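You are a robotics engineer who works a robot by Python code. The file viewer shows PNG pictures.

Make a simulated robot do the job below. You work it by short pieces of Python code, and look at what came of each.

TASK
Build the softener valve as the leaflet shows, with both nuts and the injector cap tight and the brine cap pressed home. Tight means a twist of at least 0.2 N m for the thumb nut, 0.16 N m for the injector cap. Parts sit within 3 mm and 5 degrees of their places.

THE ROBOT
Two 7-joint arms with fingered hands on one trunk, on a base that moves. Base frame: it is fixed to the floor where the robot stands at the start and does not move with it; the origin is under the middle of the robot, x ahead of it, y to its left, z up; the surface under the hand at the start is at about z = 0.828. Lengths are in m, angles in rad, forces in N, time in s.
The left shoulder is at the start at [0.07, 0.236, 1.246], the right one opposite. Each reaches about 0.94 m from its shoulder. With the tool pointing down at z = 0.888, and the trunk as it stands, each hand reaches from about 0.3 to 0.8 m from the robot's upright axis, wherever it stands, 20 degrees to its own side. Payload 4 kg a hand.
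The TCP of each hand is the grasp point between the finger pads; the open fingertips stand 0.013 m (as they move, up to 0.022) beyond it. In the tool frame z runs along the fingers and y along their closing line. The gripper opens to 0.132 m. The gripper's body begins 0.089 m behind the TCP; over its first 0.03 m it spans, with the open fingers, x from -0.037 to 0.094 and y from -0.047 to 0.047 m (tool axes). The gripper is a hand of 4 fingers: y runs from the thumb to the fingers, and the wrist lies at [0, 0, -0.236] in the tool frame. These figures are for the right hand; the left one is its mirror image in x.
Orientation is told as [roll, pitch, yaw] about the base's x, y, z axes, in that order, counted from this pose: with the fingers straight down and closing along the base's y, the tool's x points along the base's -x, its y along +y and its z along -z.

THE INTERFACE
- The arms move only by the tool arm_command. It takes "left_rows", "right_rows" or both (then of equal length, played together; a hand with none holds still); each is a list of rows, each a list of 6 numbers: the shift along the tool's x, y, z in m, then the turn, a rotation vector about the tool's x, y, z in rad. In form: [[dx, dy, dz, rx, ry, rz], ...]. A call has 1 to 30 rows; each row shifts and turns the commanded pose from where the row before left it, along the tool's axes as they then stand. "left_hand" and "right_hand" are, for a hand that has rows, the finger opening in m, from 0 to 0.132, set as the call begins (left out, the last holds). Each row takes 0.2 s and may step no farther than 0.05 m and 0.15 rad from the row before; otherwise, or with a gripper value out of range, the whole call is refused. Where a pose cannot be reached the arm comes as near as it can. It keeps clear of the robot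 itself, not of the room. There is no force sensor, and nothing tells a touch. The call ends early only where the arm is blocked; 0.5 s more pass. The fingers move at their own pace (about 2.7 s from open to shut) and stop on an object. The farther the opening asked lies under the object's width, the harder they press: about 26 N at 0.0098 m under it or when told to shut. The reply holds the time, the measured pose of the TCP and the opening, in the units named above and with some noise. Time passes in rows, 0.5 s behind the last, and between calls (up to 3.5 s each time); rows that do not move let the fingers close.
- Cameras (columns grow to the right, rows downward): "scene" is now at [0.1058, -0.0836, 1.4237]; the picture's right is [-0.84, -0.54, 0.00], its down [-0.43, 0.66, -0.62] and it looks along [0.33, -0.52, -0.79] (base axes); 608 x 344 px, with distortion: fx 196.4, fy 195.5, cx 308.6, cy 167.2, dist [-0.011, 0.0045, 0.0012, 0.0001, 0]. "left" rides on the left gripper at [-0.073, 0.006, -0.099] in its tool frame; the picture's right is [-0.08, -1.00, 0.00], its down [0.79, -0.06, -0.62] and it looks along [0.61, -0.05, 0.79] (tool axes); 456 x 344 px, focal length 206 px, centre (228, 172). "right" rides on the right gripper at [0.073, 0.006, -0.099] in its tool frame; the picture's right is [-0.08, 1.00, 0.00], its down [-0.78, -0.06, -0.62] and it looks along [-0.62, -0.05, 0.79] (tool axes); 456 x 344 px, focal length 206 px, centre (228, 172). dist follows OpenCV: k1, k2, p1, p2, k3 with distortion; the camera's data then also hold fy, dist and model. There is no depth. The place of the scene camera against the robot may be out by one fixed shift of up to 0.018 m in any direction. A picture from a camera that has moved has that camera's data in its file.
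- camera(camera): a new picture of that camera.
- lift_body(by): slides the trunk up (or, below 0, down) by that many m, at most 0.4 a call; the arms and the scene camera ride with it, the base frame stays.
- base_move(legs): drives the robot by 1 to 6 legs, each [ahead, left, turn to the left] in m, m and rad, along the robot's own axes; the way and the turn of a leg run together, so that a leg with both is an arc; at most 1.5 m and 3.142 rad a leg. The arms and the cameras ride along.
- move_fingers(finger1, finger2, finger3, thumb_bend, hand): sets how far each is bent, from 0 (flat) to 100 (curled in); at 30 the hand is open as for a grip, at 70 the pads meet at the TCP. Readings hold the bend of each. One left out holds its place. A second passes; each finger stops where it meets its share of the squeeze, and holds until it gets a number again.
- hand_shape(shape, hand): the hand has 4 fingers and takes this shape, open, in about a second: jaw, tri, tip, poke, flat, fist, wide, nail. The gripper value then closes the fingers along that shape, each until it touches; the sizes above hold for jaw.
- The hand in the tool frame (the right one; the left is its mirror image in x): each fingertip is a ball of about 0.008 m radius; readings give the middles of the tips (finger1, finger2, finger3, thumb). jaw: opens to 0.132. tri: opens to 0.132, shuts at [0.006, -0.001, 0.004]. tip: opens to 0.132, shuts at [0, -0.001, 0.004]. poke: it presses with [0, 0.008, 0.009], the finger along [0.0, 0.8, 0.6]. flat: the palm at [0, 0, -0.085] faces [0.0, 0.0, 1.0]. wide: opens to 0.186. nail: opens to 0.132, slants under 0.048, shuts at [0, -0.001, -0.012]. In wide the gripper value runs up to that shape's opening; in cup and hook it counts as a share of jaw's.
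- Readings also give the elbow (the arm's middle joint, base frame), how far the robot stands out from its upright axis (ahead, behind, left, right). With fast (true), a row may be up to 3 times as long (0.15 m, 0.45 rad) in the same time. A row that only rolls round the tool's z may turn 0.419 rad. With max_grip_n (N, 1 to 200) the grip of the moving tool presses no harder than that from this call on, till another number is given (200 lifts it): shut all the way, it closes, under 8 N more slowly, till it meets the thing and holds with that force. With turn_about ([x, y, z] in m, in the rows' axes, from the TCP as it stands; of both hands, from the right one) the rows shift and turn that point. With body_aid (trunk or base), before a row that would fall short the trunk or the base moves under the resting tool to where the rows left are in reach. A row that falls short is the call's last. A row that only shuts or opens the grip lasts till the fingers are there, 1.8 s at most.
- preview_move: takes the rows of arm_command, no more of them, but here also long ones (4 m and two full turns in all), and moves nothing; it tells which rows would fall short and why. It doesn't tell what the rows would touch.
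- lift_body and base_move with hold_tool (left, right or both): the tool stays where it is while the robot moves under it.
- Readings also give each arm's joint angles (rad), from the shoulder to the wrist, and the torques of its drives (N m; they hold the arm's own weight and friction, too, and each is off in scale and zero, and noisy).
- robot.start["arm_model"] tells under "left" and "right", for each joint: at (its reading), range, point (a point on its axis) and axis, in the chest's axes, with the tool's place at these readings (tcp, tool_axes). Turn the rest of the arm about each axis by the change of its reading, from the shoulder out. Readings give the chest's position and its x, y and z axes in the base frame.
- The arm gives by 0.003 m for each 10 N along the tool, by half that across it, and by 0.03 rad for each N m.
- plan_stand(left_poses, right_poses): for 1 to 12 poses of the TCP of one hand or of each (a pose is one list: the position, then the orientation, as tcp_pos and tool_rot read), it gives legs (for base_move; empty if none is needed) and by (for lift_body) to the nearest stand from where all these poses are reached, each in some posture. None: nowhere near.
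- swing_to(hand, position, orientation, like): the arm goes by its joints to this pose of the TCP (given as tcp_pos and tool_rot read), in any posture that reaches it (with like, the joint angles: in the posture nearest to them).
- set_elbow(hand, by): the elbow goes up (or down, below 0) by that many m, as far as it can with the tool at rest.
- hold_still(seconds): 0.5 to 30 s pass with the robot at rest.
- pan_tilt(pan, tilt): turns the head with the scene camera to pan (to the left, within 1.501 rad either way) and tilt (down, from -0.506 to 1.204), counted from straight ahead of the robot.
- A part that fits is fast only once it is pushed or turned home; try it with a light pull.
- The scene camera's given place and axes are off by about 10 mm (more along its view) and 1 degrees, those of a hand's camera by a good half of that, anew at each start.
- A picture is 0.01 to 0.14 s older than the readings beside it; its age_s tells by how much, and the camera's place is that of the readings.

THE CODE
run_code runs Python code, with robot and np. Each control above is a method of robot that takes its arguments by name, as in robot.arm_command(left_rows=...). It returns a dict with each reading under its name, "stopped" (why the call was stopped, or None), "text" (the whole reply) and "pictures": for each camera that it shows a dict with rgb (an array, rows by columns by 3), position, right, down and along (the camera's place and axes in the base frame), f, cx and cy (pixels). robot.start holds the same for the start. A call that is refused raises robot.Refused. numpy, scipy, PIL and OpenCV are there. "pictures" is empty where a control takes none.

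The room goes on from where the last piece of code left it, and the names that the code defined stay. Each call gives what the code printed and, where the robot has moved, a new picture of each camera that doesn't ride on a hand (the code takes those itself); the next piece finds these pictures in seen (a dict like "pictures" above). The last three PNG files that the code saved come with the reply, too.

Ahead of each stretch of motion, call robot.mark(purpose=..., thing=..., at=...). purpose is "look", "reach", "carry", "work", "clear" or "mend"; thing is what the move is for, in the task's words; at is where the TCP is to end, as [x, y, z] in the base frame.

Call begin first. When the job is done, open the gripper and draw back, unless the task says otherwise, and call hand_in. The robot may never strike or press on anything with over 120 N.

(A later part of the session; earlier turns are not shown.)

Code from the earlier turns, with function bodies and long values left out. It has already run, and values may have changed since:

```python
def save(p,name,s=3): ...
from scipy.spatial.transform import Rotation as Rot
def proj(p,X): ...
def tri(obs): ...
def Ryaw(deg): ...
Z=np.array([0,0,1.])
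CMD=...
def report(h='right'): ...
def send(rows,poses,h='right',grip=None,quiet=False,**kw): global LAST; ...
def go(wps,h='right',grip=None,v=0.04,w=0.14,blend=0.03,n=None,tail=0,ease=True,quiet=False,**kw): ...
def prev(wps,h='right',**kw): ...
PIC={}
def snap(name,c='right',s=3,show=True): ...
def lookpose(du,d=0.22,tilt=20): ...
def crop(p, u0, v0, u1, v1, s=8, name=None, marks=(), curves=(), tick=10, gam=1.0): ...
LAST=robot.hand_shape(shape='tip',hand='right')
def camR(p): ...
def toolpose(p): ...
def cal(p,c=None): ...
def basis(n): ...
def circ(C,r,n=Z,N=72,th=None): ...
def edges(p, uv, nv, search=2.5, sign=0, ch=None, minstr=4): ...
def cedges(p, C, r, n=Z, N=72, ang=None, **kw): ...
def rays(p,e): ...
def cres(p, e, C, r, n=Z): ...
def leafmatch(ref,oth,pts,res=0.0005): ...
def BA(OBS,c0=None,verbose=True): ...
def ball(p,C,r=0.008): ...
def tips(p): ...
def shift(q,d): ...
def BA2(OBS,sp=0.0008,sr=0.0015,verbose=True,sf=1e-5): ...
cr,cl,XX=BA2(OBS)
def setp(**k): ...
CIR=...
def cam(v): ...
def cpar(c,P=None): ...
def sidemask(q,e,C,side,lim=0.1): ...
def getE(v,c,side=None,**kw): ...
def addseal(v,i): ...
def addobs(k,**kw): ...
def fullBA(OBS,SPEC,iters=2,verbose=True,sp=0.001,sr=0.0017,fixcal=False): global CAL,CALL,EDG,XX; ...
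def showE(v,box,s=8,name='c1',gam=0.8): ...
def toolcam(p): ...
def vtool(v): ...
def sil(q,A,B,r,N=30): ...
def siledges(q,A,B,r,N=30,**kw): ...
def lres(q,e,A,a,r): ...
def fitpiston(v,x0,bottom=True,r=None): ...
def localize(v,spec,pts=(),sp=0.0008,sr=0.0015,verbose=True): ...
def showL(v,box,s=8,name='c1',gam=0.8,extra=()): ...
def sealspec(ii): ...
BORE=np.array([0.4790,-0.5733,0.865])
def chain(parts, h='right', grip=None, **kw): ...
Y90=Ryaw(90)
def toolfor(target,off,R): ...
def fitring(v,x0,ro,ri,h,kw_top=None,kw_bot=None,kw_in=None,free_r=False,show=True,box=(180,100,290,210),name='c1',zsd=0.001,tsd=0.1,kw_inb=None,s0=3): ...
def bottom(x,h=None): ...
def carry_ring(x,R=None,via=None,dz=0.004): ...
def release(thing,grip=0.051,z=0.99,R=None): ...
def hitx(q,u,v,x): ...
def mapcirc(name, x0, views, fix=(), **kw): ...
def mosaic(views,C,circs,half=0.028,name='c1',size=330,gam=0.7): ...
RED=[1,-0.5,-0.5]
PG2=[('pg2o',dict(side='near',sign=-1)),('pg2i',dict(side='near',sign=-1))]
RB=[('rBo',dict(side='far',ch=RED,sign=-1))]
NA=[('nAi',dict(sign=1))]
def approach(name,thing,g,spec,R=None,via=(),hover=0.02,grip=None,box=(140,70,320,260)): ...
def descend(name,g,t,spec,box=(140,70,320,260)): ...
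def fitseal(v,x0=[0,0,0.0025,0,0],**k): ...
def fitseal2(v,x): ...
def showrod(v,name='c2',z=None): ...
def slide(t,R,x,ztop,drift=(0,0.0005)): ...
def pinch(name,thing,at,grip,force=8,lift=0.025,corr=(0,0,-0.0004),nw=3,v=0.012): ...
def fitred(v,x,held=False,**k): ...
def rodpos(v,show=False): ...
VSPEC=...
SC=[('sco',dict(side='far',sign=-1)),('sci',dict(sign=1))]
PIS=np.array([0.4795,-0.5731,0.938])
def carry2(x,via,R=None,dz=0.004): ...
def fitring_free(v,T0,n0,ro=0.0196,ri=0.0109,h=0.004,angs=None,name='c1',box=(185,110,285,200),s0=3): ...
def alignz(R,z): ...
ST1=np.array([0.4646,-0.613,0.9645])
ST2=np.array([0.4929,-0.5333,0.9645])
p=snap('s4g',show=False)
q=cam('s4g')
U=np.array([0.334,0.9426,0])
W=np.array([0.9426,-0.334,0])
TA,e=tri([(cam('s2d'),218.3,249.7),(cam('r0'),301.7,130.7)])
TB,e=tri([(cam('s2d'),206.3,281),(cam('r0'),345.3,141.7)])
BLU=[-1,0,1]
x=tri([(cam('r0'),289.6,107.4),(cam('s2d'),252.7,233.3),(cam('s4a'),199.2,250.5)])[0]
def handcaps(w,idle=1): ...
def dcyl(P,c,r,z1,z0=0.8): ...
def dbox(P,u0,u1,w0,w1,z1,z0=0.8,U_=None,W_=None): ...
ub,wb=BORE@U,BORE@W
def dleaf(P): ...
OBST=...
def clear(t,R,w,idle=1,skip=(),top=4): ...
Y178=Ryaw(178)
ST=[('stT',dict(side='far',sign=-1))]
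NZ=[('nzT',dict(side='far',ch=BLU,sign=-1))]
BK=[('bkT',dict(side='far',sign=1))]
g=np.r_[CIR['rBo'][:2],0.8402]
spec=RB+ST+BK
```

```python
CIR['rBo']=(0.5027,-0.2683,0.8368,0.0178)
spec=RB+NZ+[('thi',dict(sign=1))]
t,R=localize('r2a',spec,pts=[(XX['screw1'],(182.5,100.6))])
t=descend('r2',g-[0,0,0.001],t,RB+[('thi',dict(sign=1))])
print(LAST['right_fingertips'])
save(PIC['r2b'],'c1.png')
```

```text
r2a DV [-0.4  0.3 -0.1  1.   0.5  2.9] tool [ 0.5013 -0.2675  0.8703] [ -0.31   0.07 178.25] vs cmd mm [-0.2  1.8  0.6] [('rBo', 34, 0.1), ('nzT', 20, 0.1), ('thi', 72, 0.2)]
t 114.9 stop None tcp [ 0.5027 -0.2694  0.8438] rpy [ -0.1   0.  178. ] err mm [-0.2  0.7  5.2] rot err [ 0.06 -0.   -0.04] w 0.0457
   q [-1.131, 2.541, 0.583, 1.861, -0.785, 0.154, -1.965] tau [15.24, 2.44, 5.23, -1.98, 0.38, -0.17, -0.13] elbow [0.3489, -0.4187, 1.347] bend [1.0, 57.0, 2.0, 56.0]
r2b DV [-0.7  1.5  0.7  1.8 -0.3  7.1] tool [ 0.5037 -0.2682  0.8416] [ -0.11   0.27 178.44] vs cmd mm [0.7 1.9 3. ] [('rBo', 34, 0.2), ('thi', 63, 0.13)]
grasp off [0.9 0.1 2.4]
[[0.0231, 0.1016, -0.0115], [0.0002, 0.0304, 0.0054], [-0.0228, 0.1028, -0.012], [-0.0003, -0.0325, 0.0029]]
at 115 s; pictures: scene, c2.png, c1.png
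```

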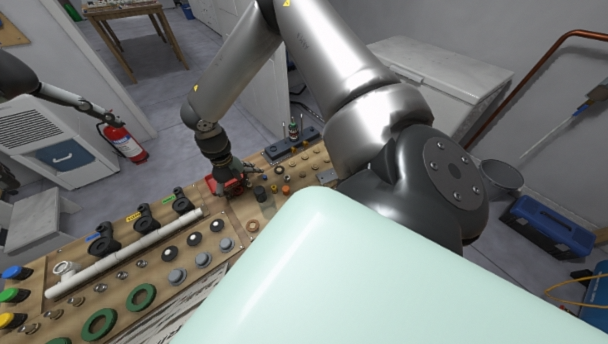

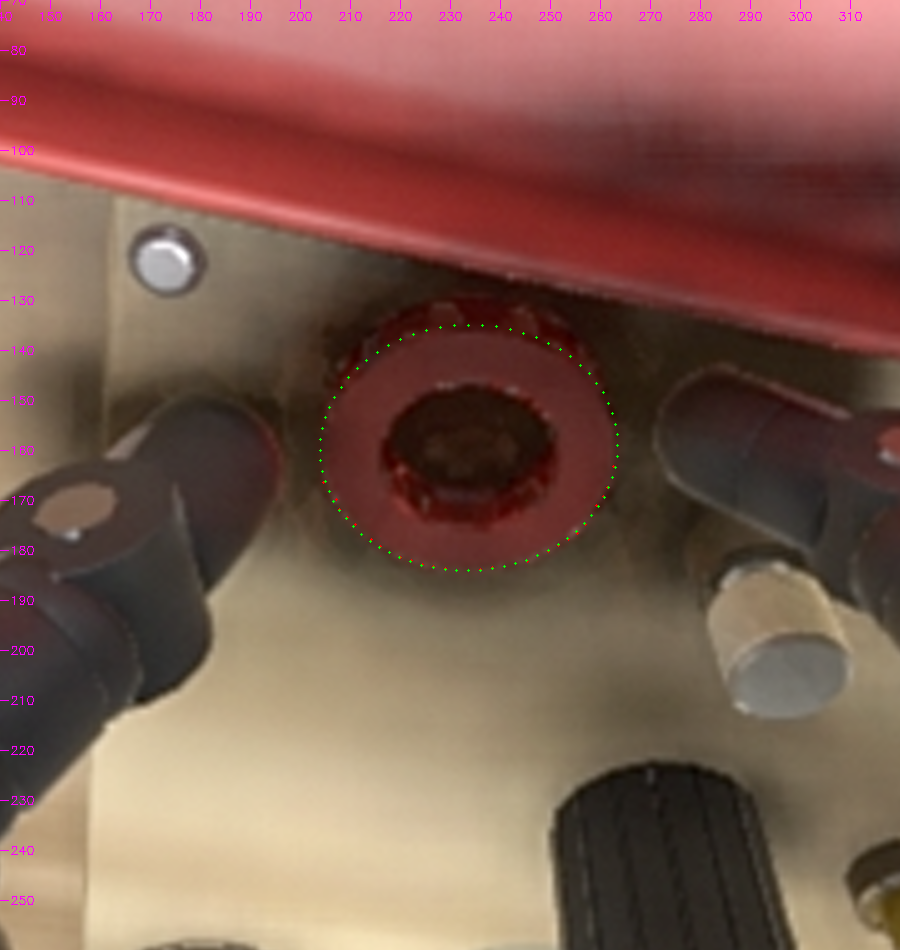

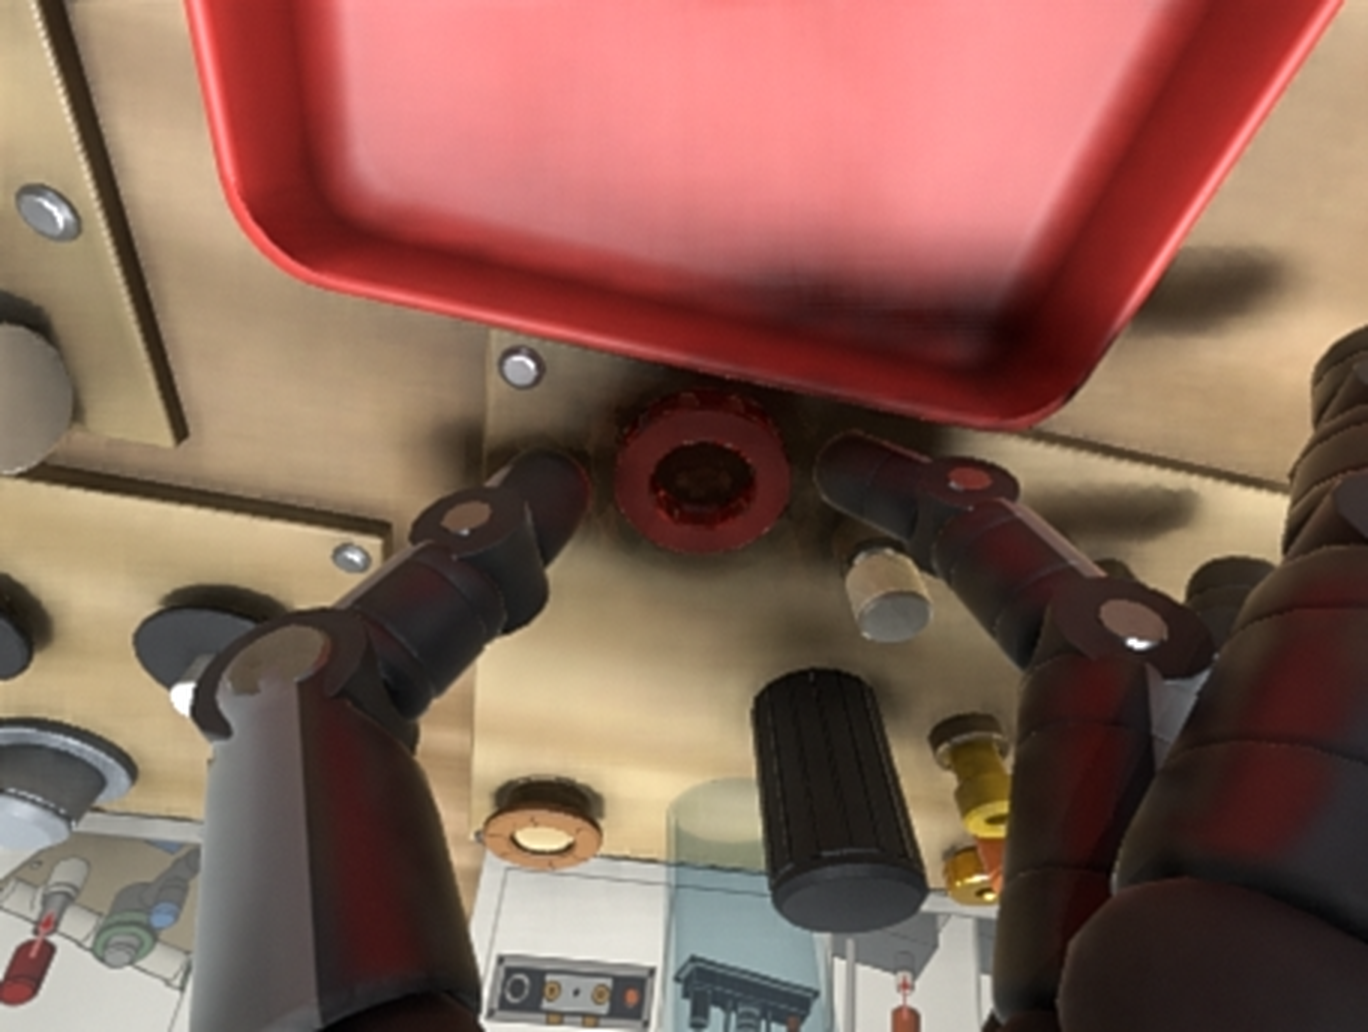

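```python
c=CMD['right'][0].copy()
robot.mark(purpose='reach',thing='red spacer 2',at=[float(v) for v in g])
go([(c+[0,0,0.04],Y178)],v=0.025)
LAST=robot.hand_shape(shape='nail',hand='right');print(LAST['right_fingertips'])
chain([('wait',1),([(c+[0,0,0.016],Y178)],dict(v=0.012))],grip=0.046)
print(LAST['right_fingertips'])
p=snap('r2n');t,R=localize('r2n',RB+[('thi',dict(sign=1))]);print((t-g)*1e3)
crop(p,120,90,350,240,6,'c1',gam=0.55,curves=[np.concatenate([ball(cal(p),c_) for c_ in tips(p)])])
```

```text
t 116.0 stop None tcp [ 0.5041 -0.2688  0.8793] rpy [ -0.1   0.1 178.1] err mm [1.2 1.3 0.7] rot err [ 0.11 -0.12  0.08] w 0.0448
   q [-1.035, 2.517, 0.597, 1.911, -0.838, 0.206, -1.958] tau [16.95, 3.22, 6.73, -2.66, -0.13, 0.06, -0.09] elbow [0.3323, -0.4238, 1.3686] bend [1.0, 56.0, 2.0, 56.0]
[[0.0231, 0.1016, -0.0115], [0.0001, 0.0707, 0.0052], [-0.0228, 0.1028, -0.012], [-0.0004, -0.0723, 0.0048]]
t 120.2 stop None tcp [ 0.5029 -0.2704  0.8556] rpy [ -0.1   0.1 178. ] err mm [-0.  -0.3  1. ] rot err [ 0.11 -0.06 -0.04] w 0.0475
   q [-1.093, 2.529, 0.583, 1.885, -0.801, 0.173, -1.963] tau [18.45, 2.19, 6.76, -1.78, 0.02, -0.06, -0.15] elbow [0.343, -0.4218, 1.3589] bend [2.0, 60.0, 2.0, 42.0]
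[[0.0228, 0.1011, -0.0094], [-0.0005, 0.0301, -0.0108], [-0.0235, 0.1009, -0.0104], [0.0004, -0.0337, -0.0121]]
r2n DV [-0.4  0.9  0.4  1.3 -0.3  3.8] tool [ 0.503  -0.2685  0.8552] [ -0.3    0.05 178.34] vs cmd mm [0.  1.6 0.6] [('rBo', 34, 0.11), ('thi', 72, 0.19)]
[ 0.254  -0.1869 15.0317]
at 120 s; pictures: scene, r2n.png, c1.png
```

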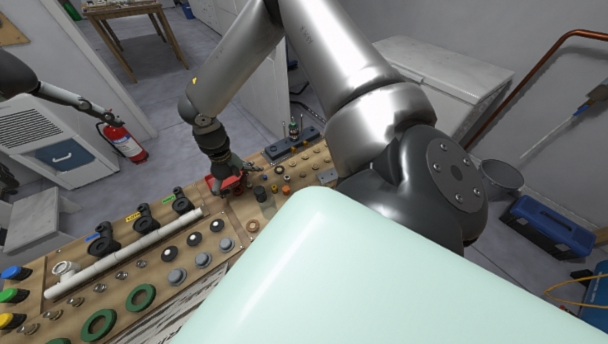

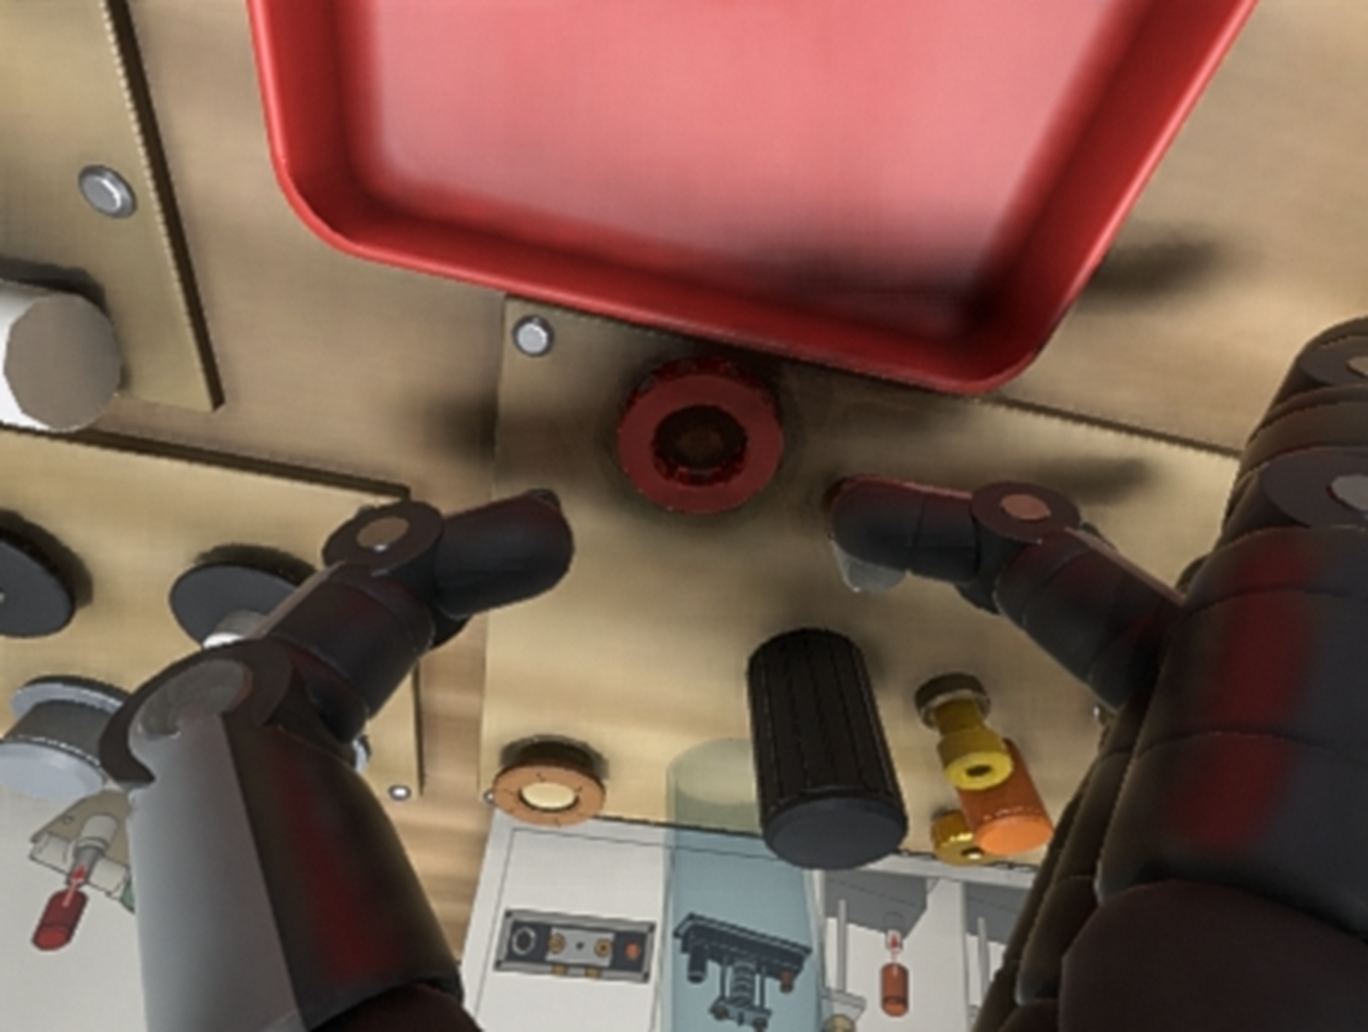

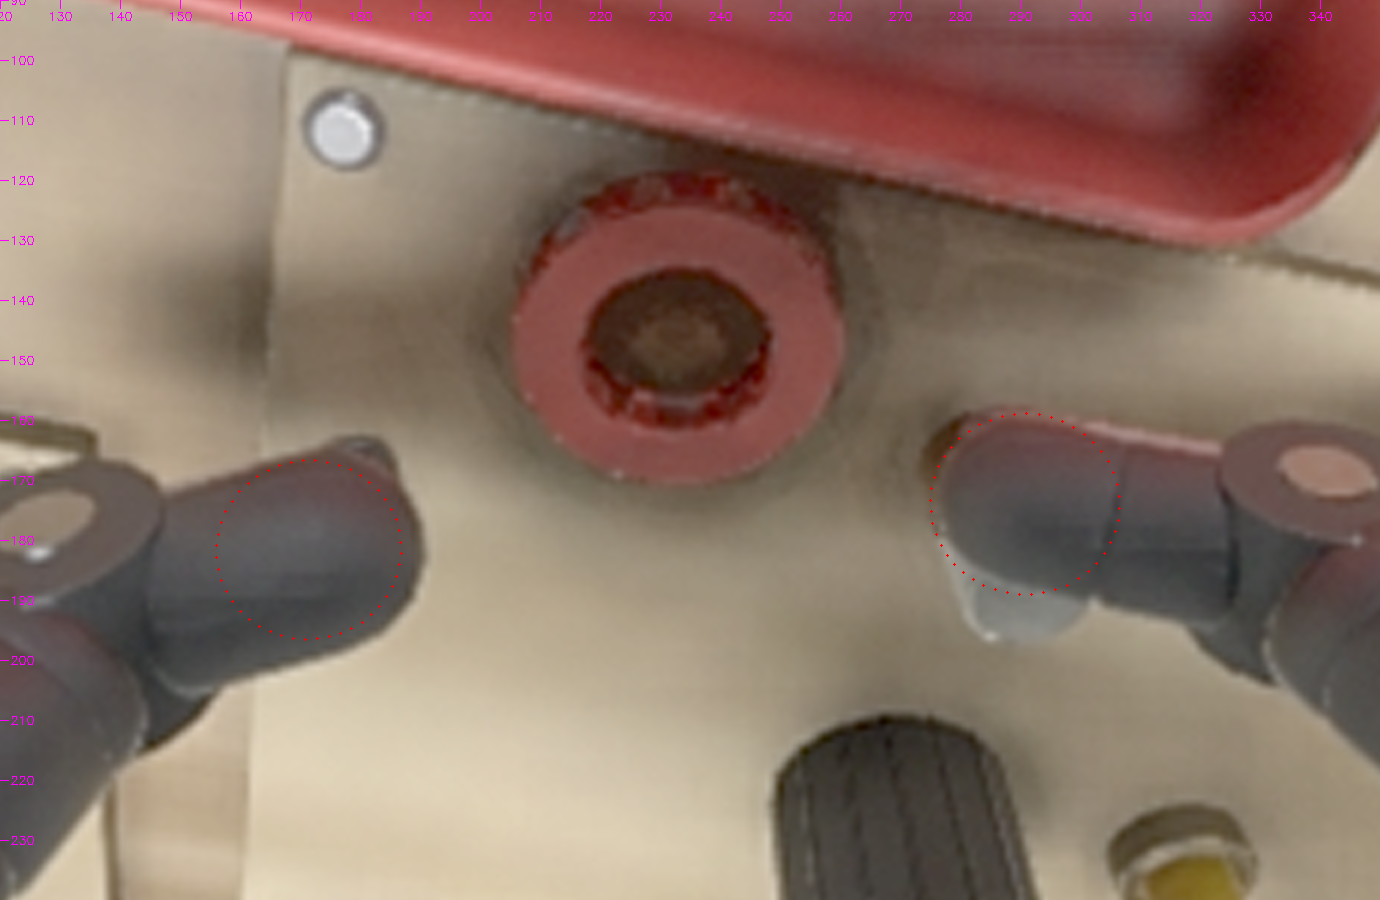

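```python
Y176=Ryaw(176)
gn=np.r_[CIR['rBo'][:2],0.8252]+Y176@np.array([0,0.0011,0])
go([(CMD['right'][0]+(gn-t),Y176)],v=0.008)
print(LAST['right_fingertips'])
p=snap('r2o');t,R=localize('r2o',RB+[('thi',dict(sign=1))]);print((t-gn)*1e3)
crop(p,120,110,350,250,6,'c1',gam=0.55,curves=[np.concatenate([ball(cal(p),c_) for c_ in tips(p)])])
```

```text
t 121.8 stop None tcp [ 0.5025 -0.2715  0.8266] rpy [  0.   -0.1 176. ] err mm [-0.1 -0.5  2. ] rot err [ 0.01  0.11 -0.04] w 0.0475
   q [-1.155, 2.557, 0.557, 1.85, -0.747, 0.14, -1.929] tau [18.52, 1.84, 5.84, -2.32, -0.07, -0.04, -0.15] elbow [0.3543, -0.4137, 1.3416] bend [2.0, 60.0, 2.0, 42.0]
[[0.0228, 0.1011, -0.0094], [-0.0005, 0.0301, -0.0108], [-0.0235, 0.1009, -0.0104], [0.0004, -0.0337, -0.0121]]
r2o DV [-0.5  1.   0.   2.8 -1.2  1.5] tool [ 0.5013 -0.2697  0.8249] [ -0.15  -0.09 176.1 ] vs cmd mm [-1.2  1.3  0.2] [('rBo', 34, 0.18), ('thi', 48, 0.3)]
[-1.2956 -0.2728 -0.3489]
at 122 s; pictures: scene, r2o.png, c1.png
```

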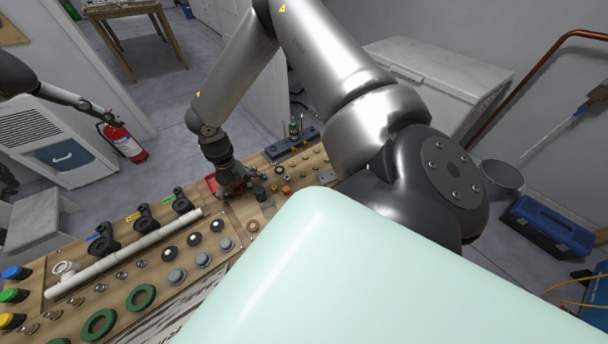

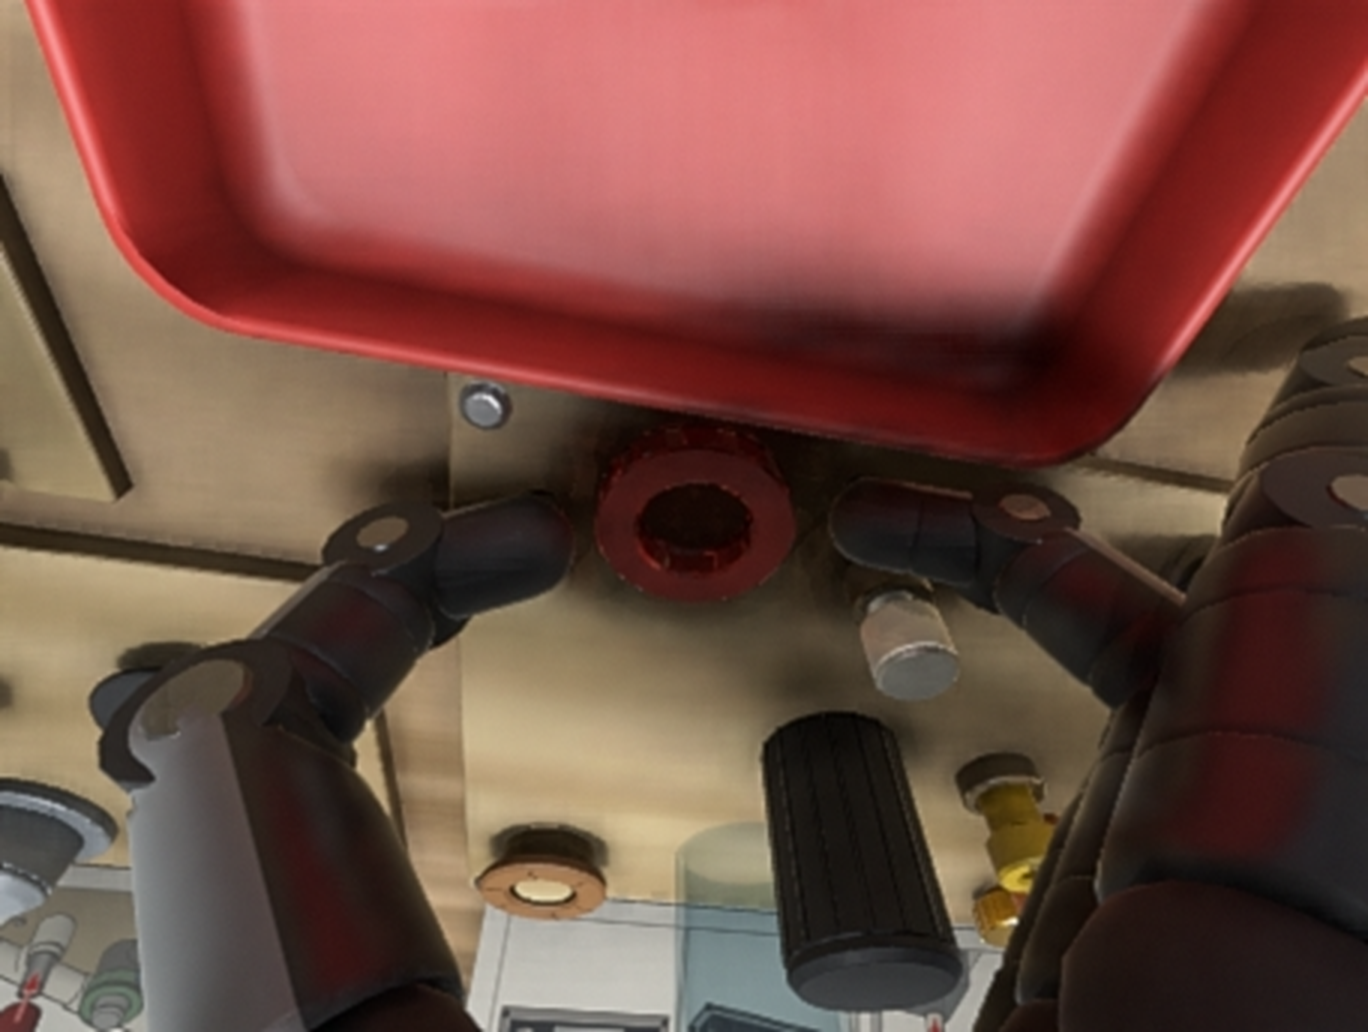

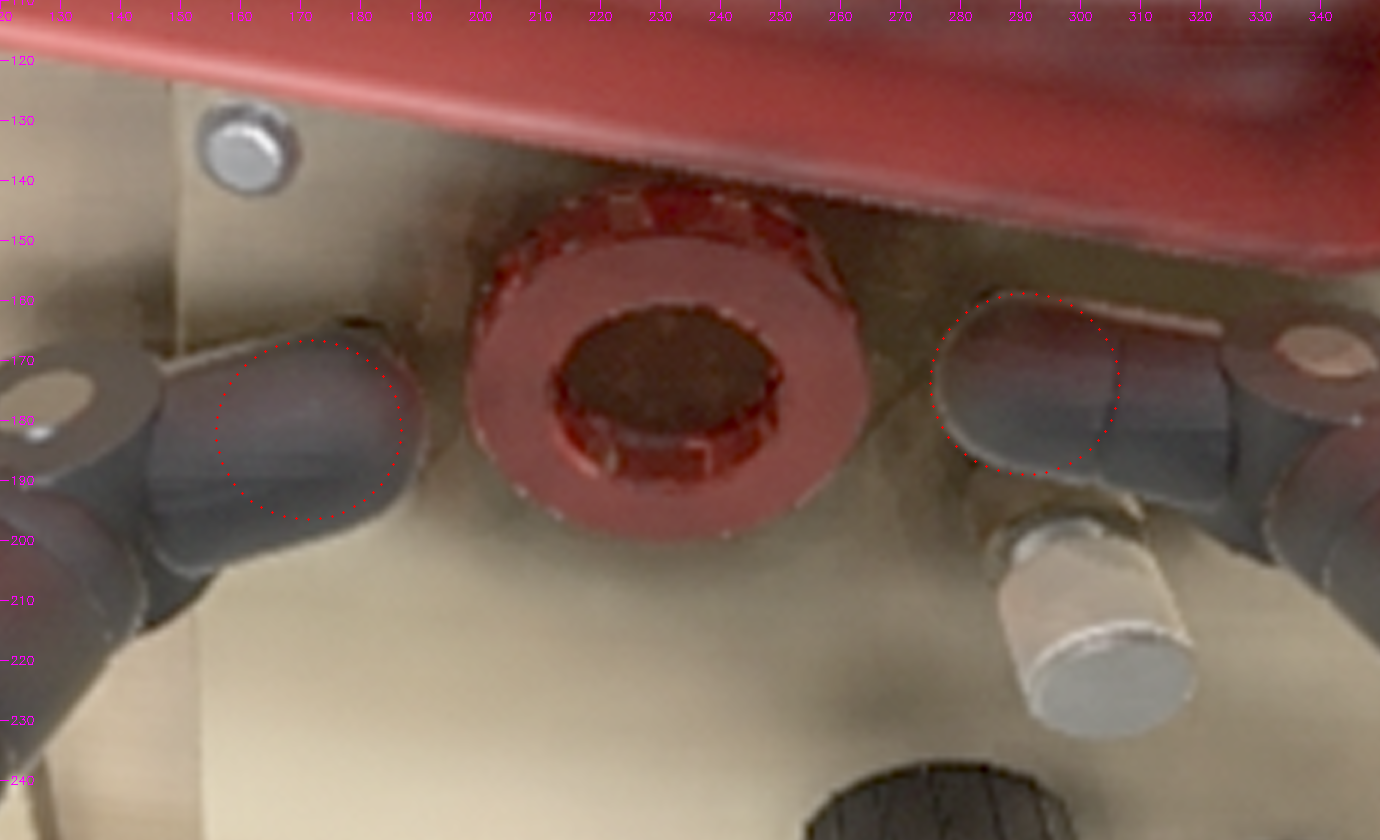

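```python
c=CMD['right'][0]+[0.001,0.0004,-0.002]
go([(c,Y176)])
robot.mark(purpose='carry',thing='red spacer 2',at=[0.4795,-0.5733,0.92])
chain([([(c+[0,0,-0.0002],Y176)],),('wait',5),([(c+[0,0,0.012],Y176)],dict(v=0.006,ease=False))],grip=0.0,max_grip_n=5)
print(LAST['right_fingertips'])
p=snap('r2c',show=False)
crop(p,150,120,320,240,8,'c1',gam=0.55,curves=[np.concatenate([ball(cal(p),c_) for c_ in tips(p)])])
```

```text
t 122.0 stop None tcp [ 0.5025 -0.2715  0.8266] rpy [  0.   -0.1 176. ] err mm [-1.1 -0.9  4. ] rot err [ 0.01  0.11 -0.04] w 0.0475
   q [-1.155, 2.557, 0.557, 1.85, -0.747, 0.14, -1.929] tau [18.63, 1.78, 6.72, -1.88, -0.11, -0.04, -0.12] elbow [0.3543, -0.4137, 1.3416] bend [2.0, 60.0, 2.0, 42.0]
t 125.0 stop None tcp [ 0.5031 -0.2715  0.8381] rpy [  0.   -0.1 176. ] err mm [-0.5 -0.9  3.5] rot err [ 0.    0.06 -0.04] w 0.0302
   q [-1.124, 2.553, 0.557, 1.866, -0.761, 0.155, -1.922] tau [17.92, 2.11, 6.63, -2.51, -0.06, 0.02, -0.15] elbow [0.3515, -0.4133, 1.3513] bend [12.0, 67.0, 12.0, 47.0]
[[0.0234, 0.0908, -0.0027], [-0.0005, 0.0218, -0.0111], [-0.023, 0.0912, -0.003], [-0.0003, -0.0272, -0.0122]]
at 125 s; pictures: scene, c1.png
```

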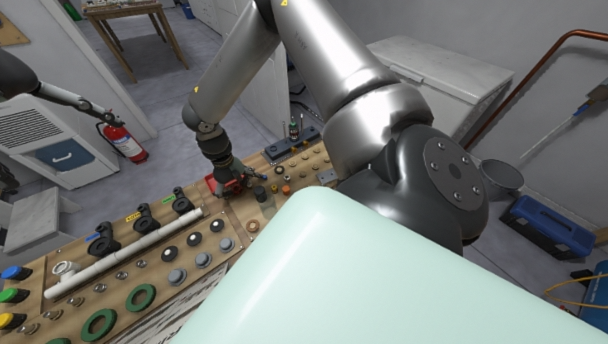

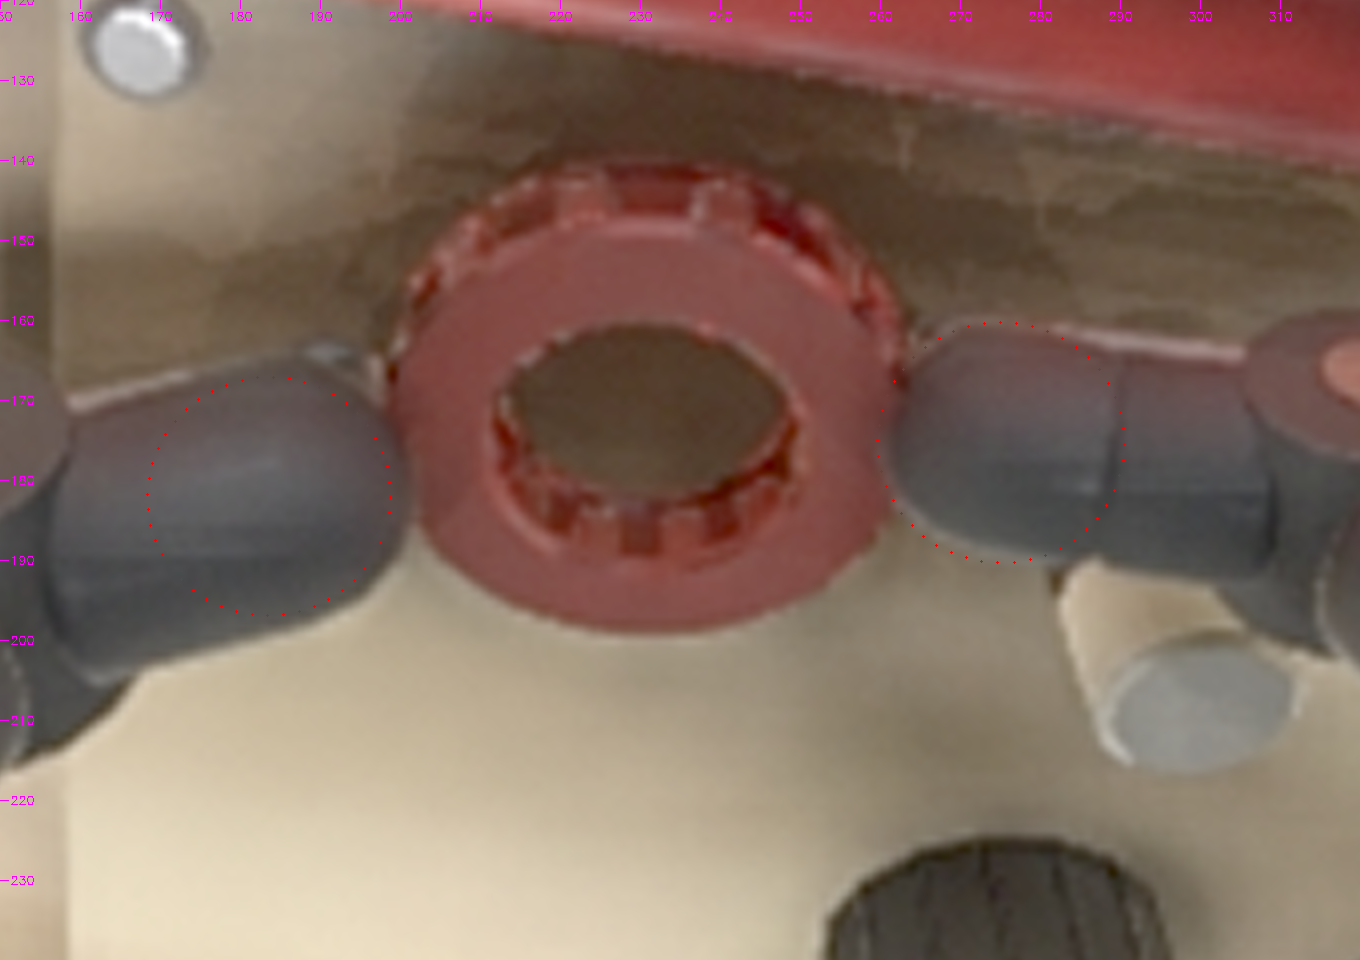

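```python
def fitredn(v,x,name='c1',held=False):
    return fitring(v,x,0.0175,0.0106,0.0085,dict(ang=[(30,70),(110,150)] if held else (30,150),ch=RED,sign=-1),dict(ang=(205,335),ch=RED,sign=-1),dict(ch=RED,sign=1,ang=(190,350)),box=(180,120,290,220),name=name,zsd=0.002)
x1=fitredn('r2c',[0.001,-0.001,-0.011,0,0])
LAST=robot.hold_still(seconds=1.5);report();print(LAST['right_fingertips'])
snap('r2c2',show=False);x2=fitredn('r2c2',x1,'c2')
```

```text
r2c held top [  1.02  -1.89 -11.44] tilt deg [0.8 3.2] ro,ri,h [17.58 10.44  8.48] n [28, 22, 31, 0] med 0.19
t 126.5 stop None tcp [ 0.5032 -0.2717  0.8379] rpy [  0.   -0.1 176. ] err mm [-0.4 -1.1  3.3] rot err [ 0.01  0.11 -0.04] w 0.0302
   q [-1.126, 2.553, 0.557, 1.864, -0.761, 0.155, -1.923] tau [18.45, 2.48, 6.48, -2.07, -0.03, -0.02, -0.1] elbow [0.3493, -0.4165, 1.3483] bend [12.0, 67.0, 12.0, 47.0]
[[0.0234, 0.0908, -0.0027], [-0.0005, 0.0218, -0.0111], [-0.023, 0.0912, -0.003], [-0.0003, -0.0272, -0.0122]]
r2c2 held top [  1.21  -1.83 -11.88] tilt deg [1.8 3.2] ro,ri,h [17.56 10.56  8.44] n [28, 25, 30, 0] med 0.2
at 127 s; pictures: scene, c1.png, c2.png
```

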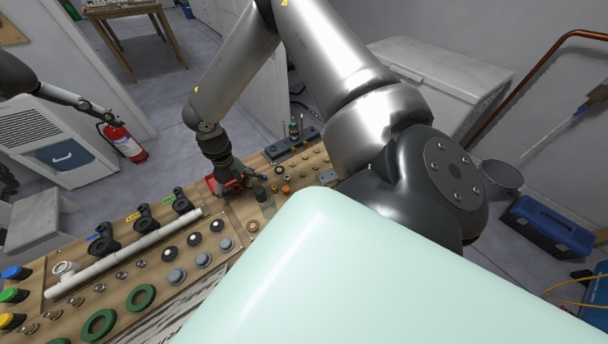

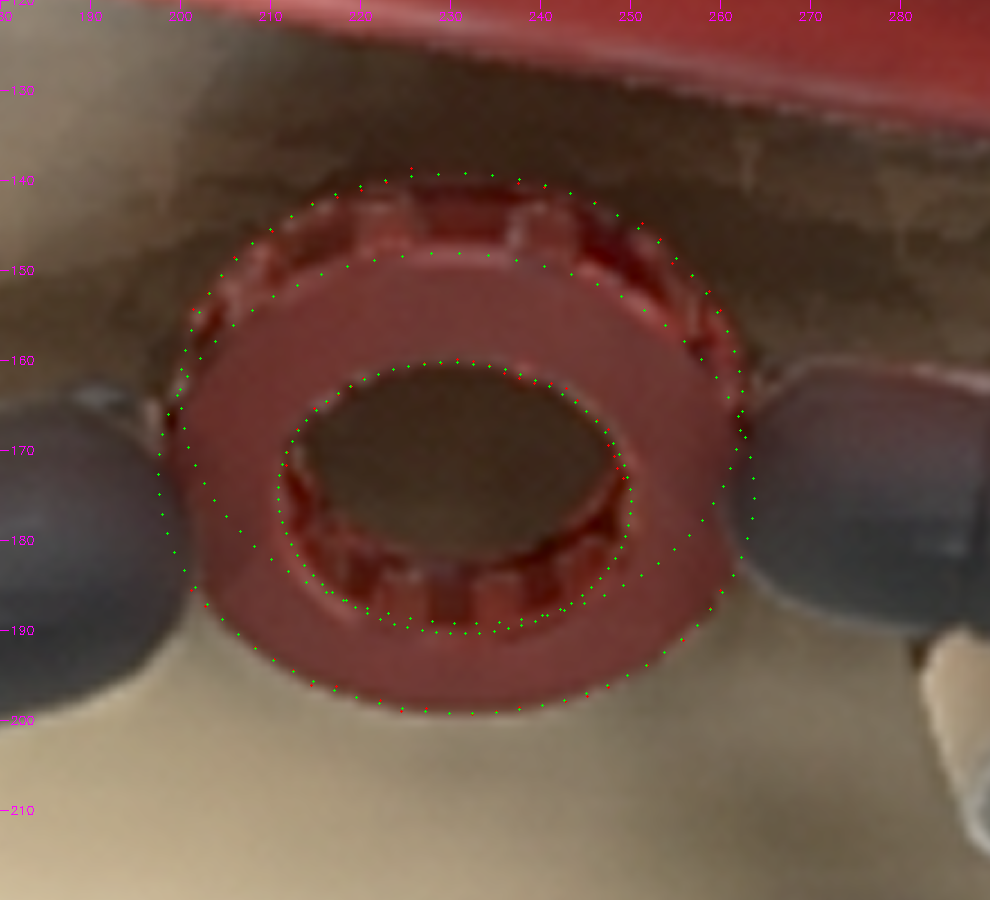

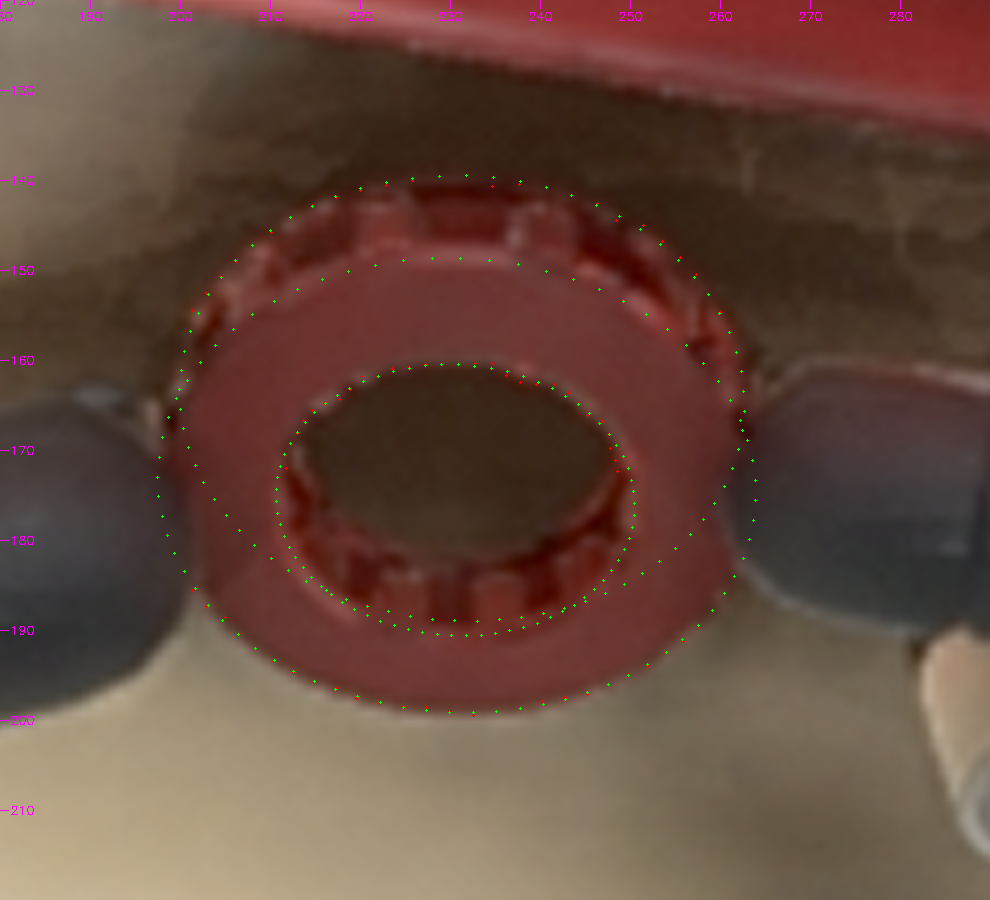

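```python
def levelR(Rn,x,gain=1.0):
    a=np.array([x[3]*gain,x[4]*gain,1.]);a/=np.linalg.norm(a);v=Rn@a;ax=np.cross(v,-Z)
    return Rot.from_rotvec(ax).as_matrix()@Rn
xr=x2.copy();xr[3]=0.015;xr[7]=0.009
Rl=levelR(Y90,xr,0.9)
ERRV=np.array([0.0015,0.0028,0.0])
c=CMD['right'][0].copy()
tg=toolfor(np.r_[PIS[:2],0.973],bottom(xr),Rl)-ERRV
go([(c+[0,0,0.05],Y176),(np.array([0.492,-0.42,0.985]),Ryaw(130)),(np.r_[tg[:2],0.988],Rl),(tg,Rl)],blend=0.025,v=0.035)
p=snap('r2d',show=False)
t,R=localize('r2d',sealspec([5])+PG2+SC[:1]+NZ)
xr=fitredn('r2d',xr)
print('ring bottom',(t+R@bottom(xr)-PIS)*1e3)
showrod('r2d',z=(0.923,0.0195))
```

```text
t 129.8 stop None tcp [ 0.4749 -0.5751  0.9726] rpy [-2.9 -0.9 89.9] err mm [-1.9 -0.6  2.5] rot err [ 0.14 -0.03 -0.12] w 0.0303
   q [-0.559, 1.995, 0.271, 1.557, -1.187, 0.361, -1.328] tau [12.58, 13.66, 7.81, -3.13, -0.08, -0.05, -0.06] elbow [0.1755, -0.5483, 1.3587] bend [12.0, 67.0, 12.0, 47.0]
r2d DV [ 0.1 -0.5 -0.3  0.  -1.2  0.7] tool [ 0.4748 -0.5744  0.9714] [-2.9  -1.   89.92] vs cmd mm [-2.   0.2  1.3] [('s5t', 34, 0.1), ('pg2o', 34, 0.1), ('pg2i', 34, 0.11), ('sco', 34, 0.2), ('nzT', 34, 0.1)]
r2d held top [  0.99  -1.62 -11.21] tilt deg [-1.2 -0.6] ro,ri,h [17.44 10.69  8.51] n [28, 23, 30, 0] med 0.22
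ring bottom [-3.0967 -2.1253 36.1762]
at 130 s; pictures: scene, c1.png, c2.png
```

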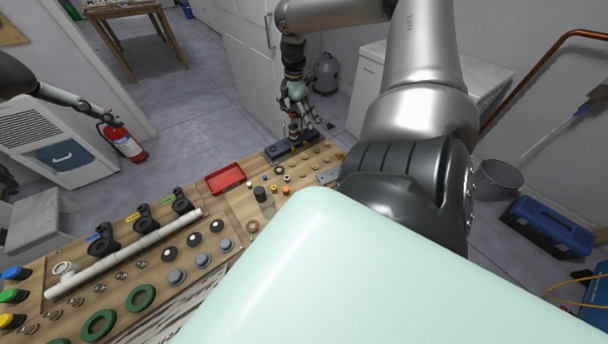

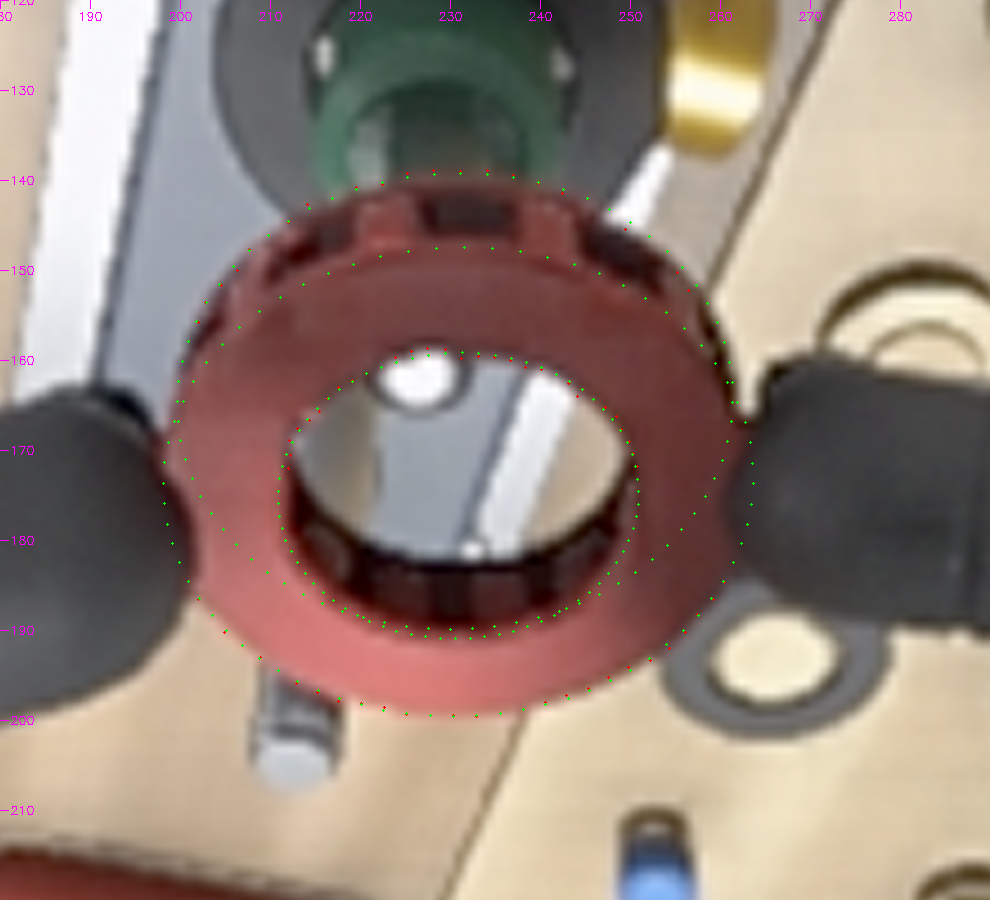

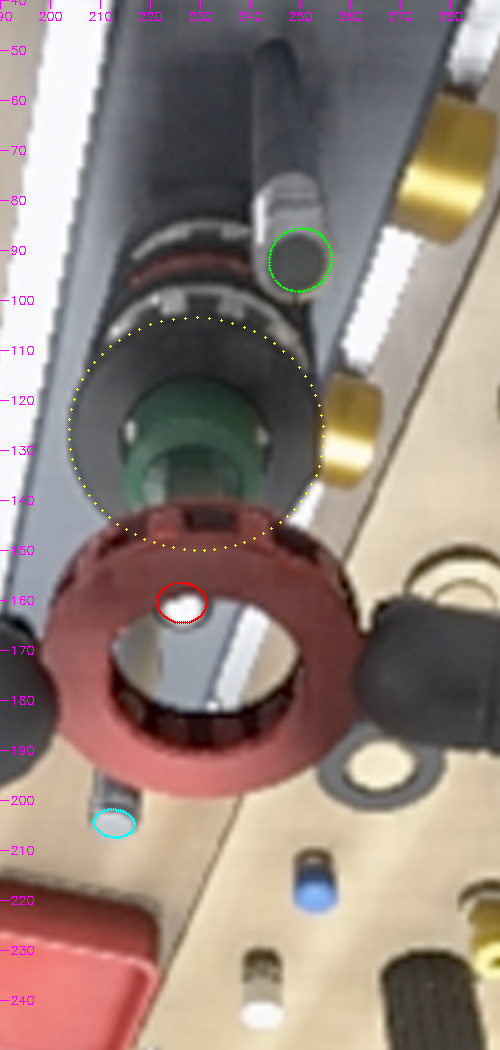

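```python
xr[3:5]=[0.0,0.012];xr[7]=0.009
Rl=levelR(Y90,xr)
tg=toolfor(np.r_[PIS[:2],0.942],bottom(xr),Rl)-np.array([-0.0003,0.001,0.001])
go([(np.r_[tg[:2],CMD['right'][0][2]-0.004],Rl),(tg,Rl)],blend=0,v=0.01,w=0.03)
p=snap('r2e',show=False)
t,R=localize('r2e',sealspec([5])+PG2+SC[:1]+NZ)
xr=fitredn('r2e',xr,held=True)
print('ring bottom',(t+R@bottom(xr)-PIS)*1e3)
showrod('r2e',z=(0.923,0.0195))
```

```text
t 131.2 stop None tcp [ 0.4763 -0.5748  0.9416] rpy [-0.7 -0.3 89.9] err mm [-2.  -1.7  2.8] rot err [ 0.29 -0.06 -0.1 ] w 0.0303
   q [-0.696, 2.025, 0.312, 1.524, -1.131, 0.361, -1.306] tau [13.66, 12.65, 8.04, -3.03, -0.06, 0.04, -0.14] elbow [0.1933, -0.5435, 1.3474] bend [12.0, 67.0, 12.0, 47.0]
r2e DV [-0.1 -0.2  0.3  0.4 -0.9  0.5] tool [ 0.4771 -0.5727  0.9411] [-0.72 -0.4  89.92] vs cmd mm [-1.2  0.4  2.3] [('s5t', 34, 0.1), ('pg2o', 34, 0.1), ('pg2i', 34, 0.1), ('sco', 33, 0.2), ('nzT', 34, 0.1)]
r2e held top [  1.52  -1.86 -11.9 ] tilt deg [ 1.2 -0.3] ro,ri,h [17.47 10.62  8.55] n [12, 26, 31, 0] med 0.21
ring bottom [-0.531  -1.2844  6.4547]
at 131 s; pictures: scene, c1.png, c2.png
```

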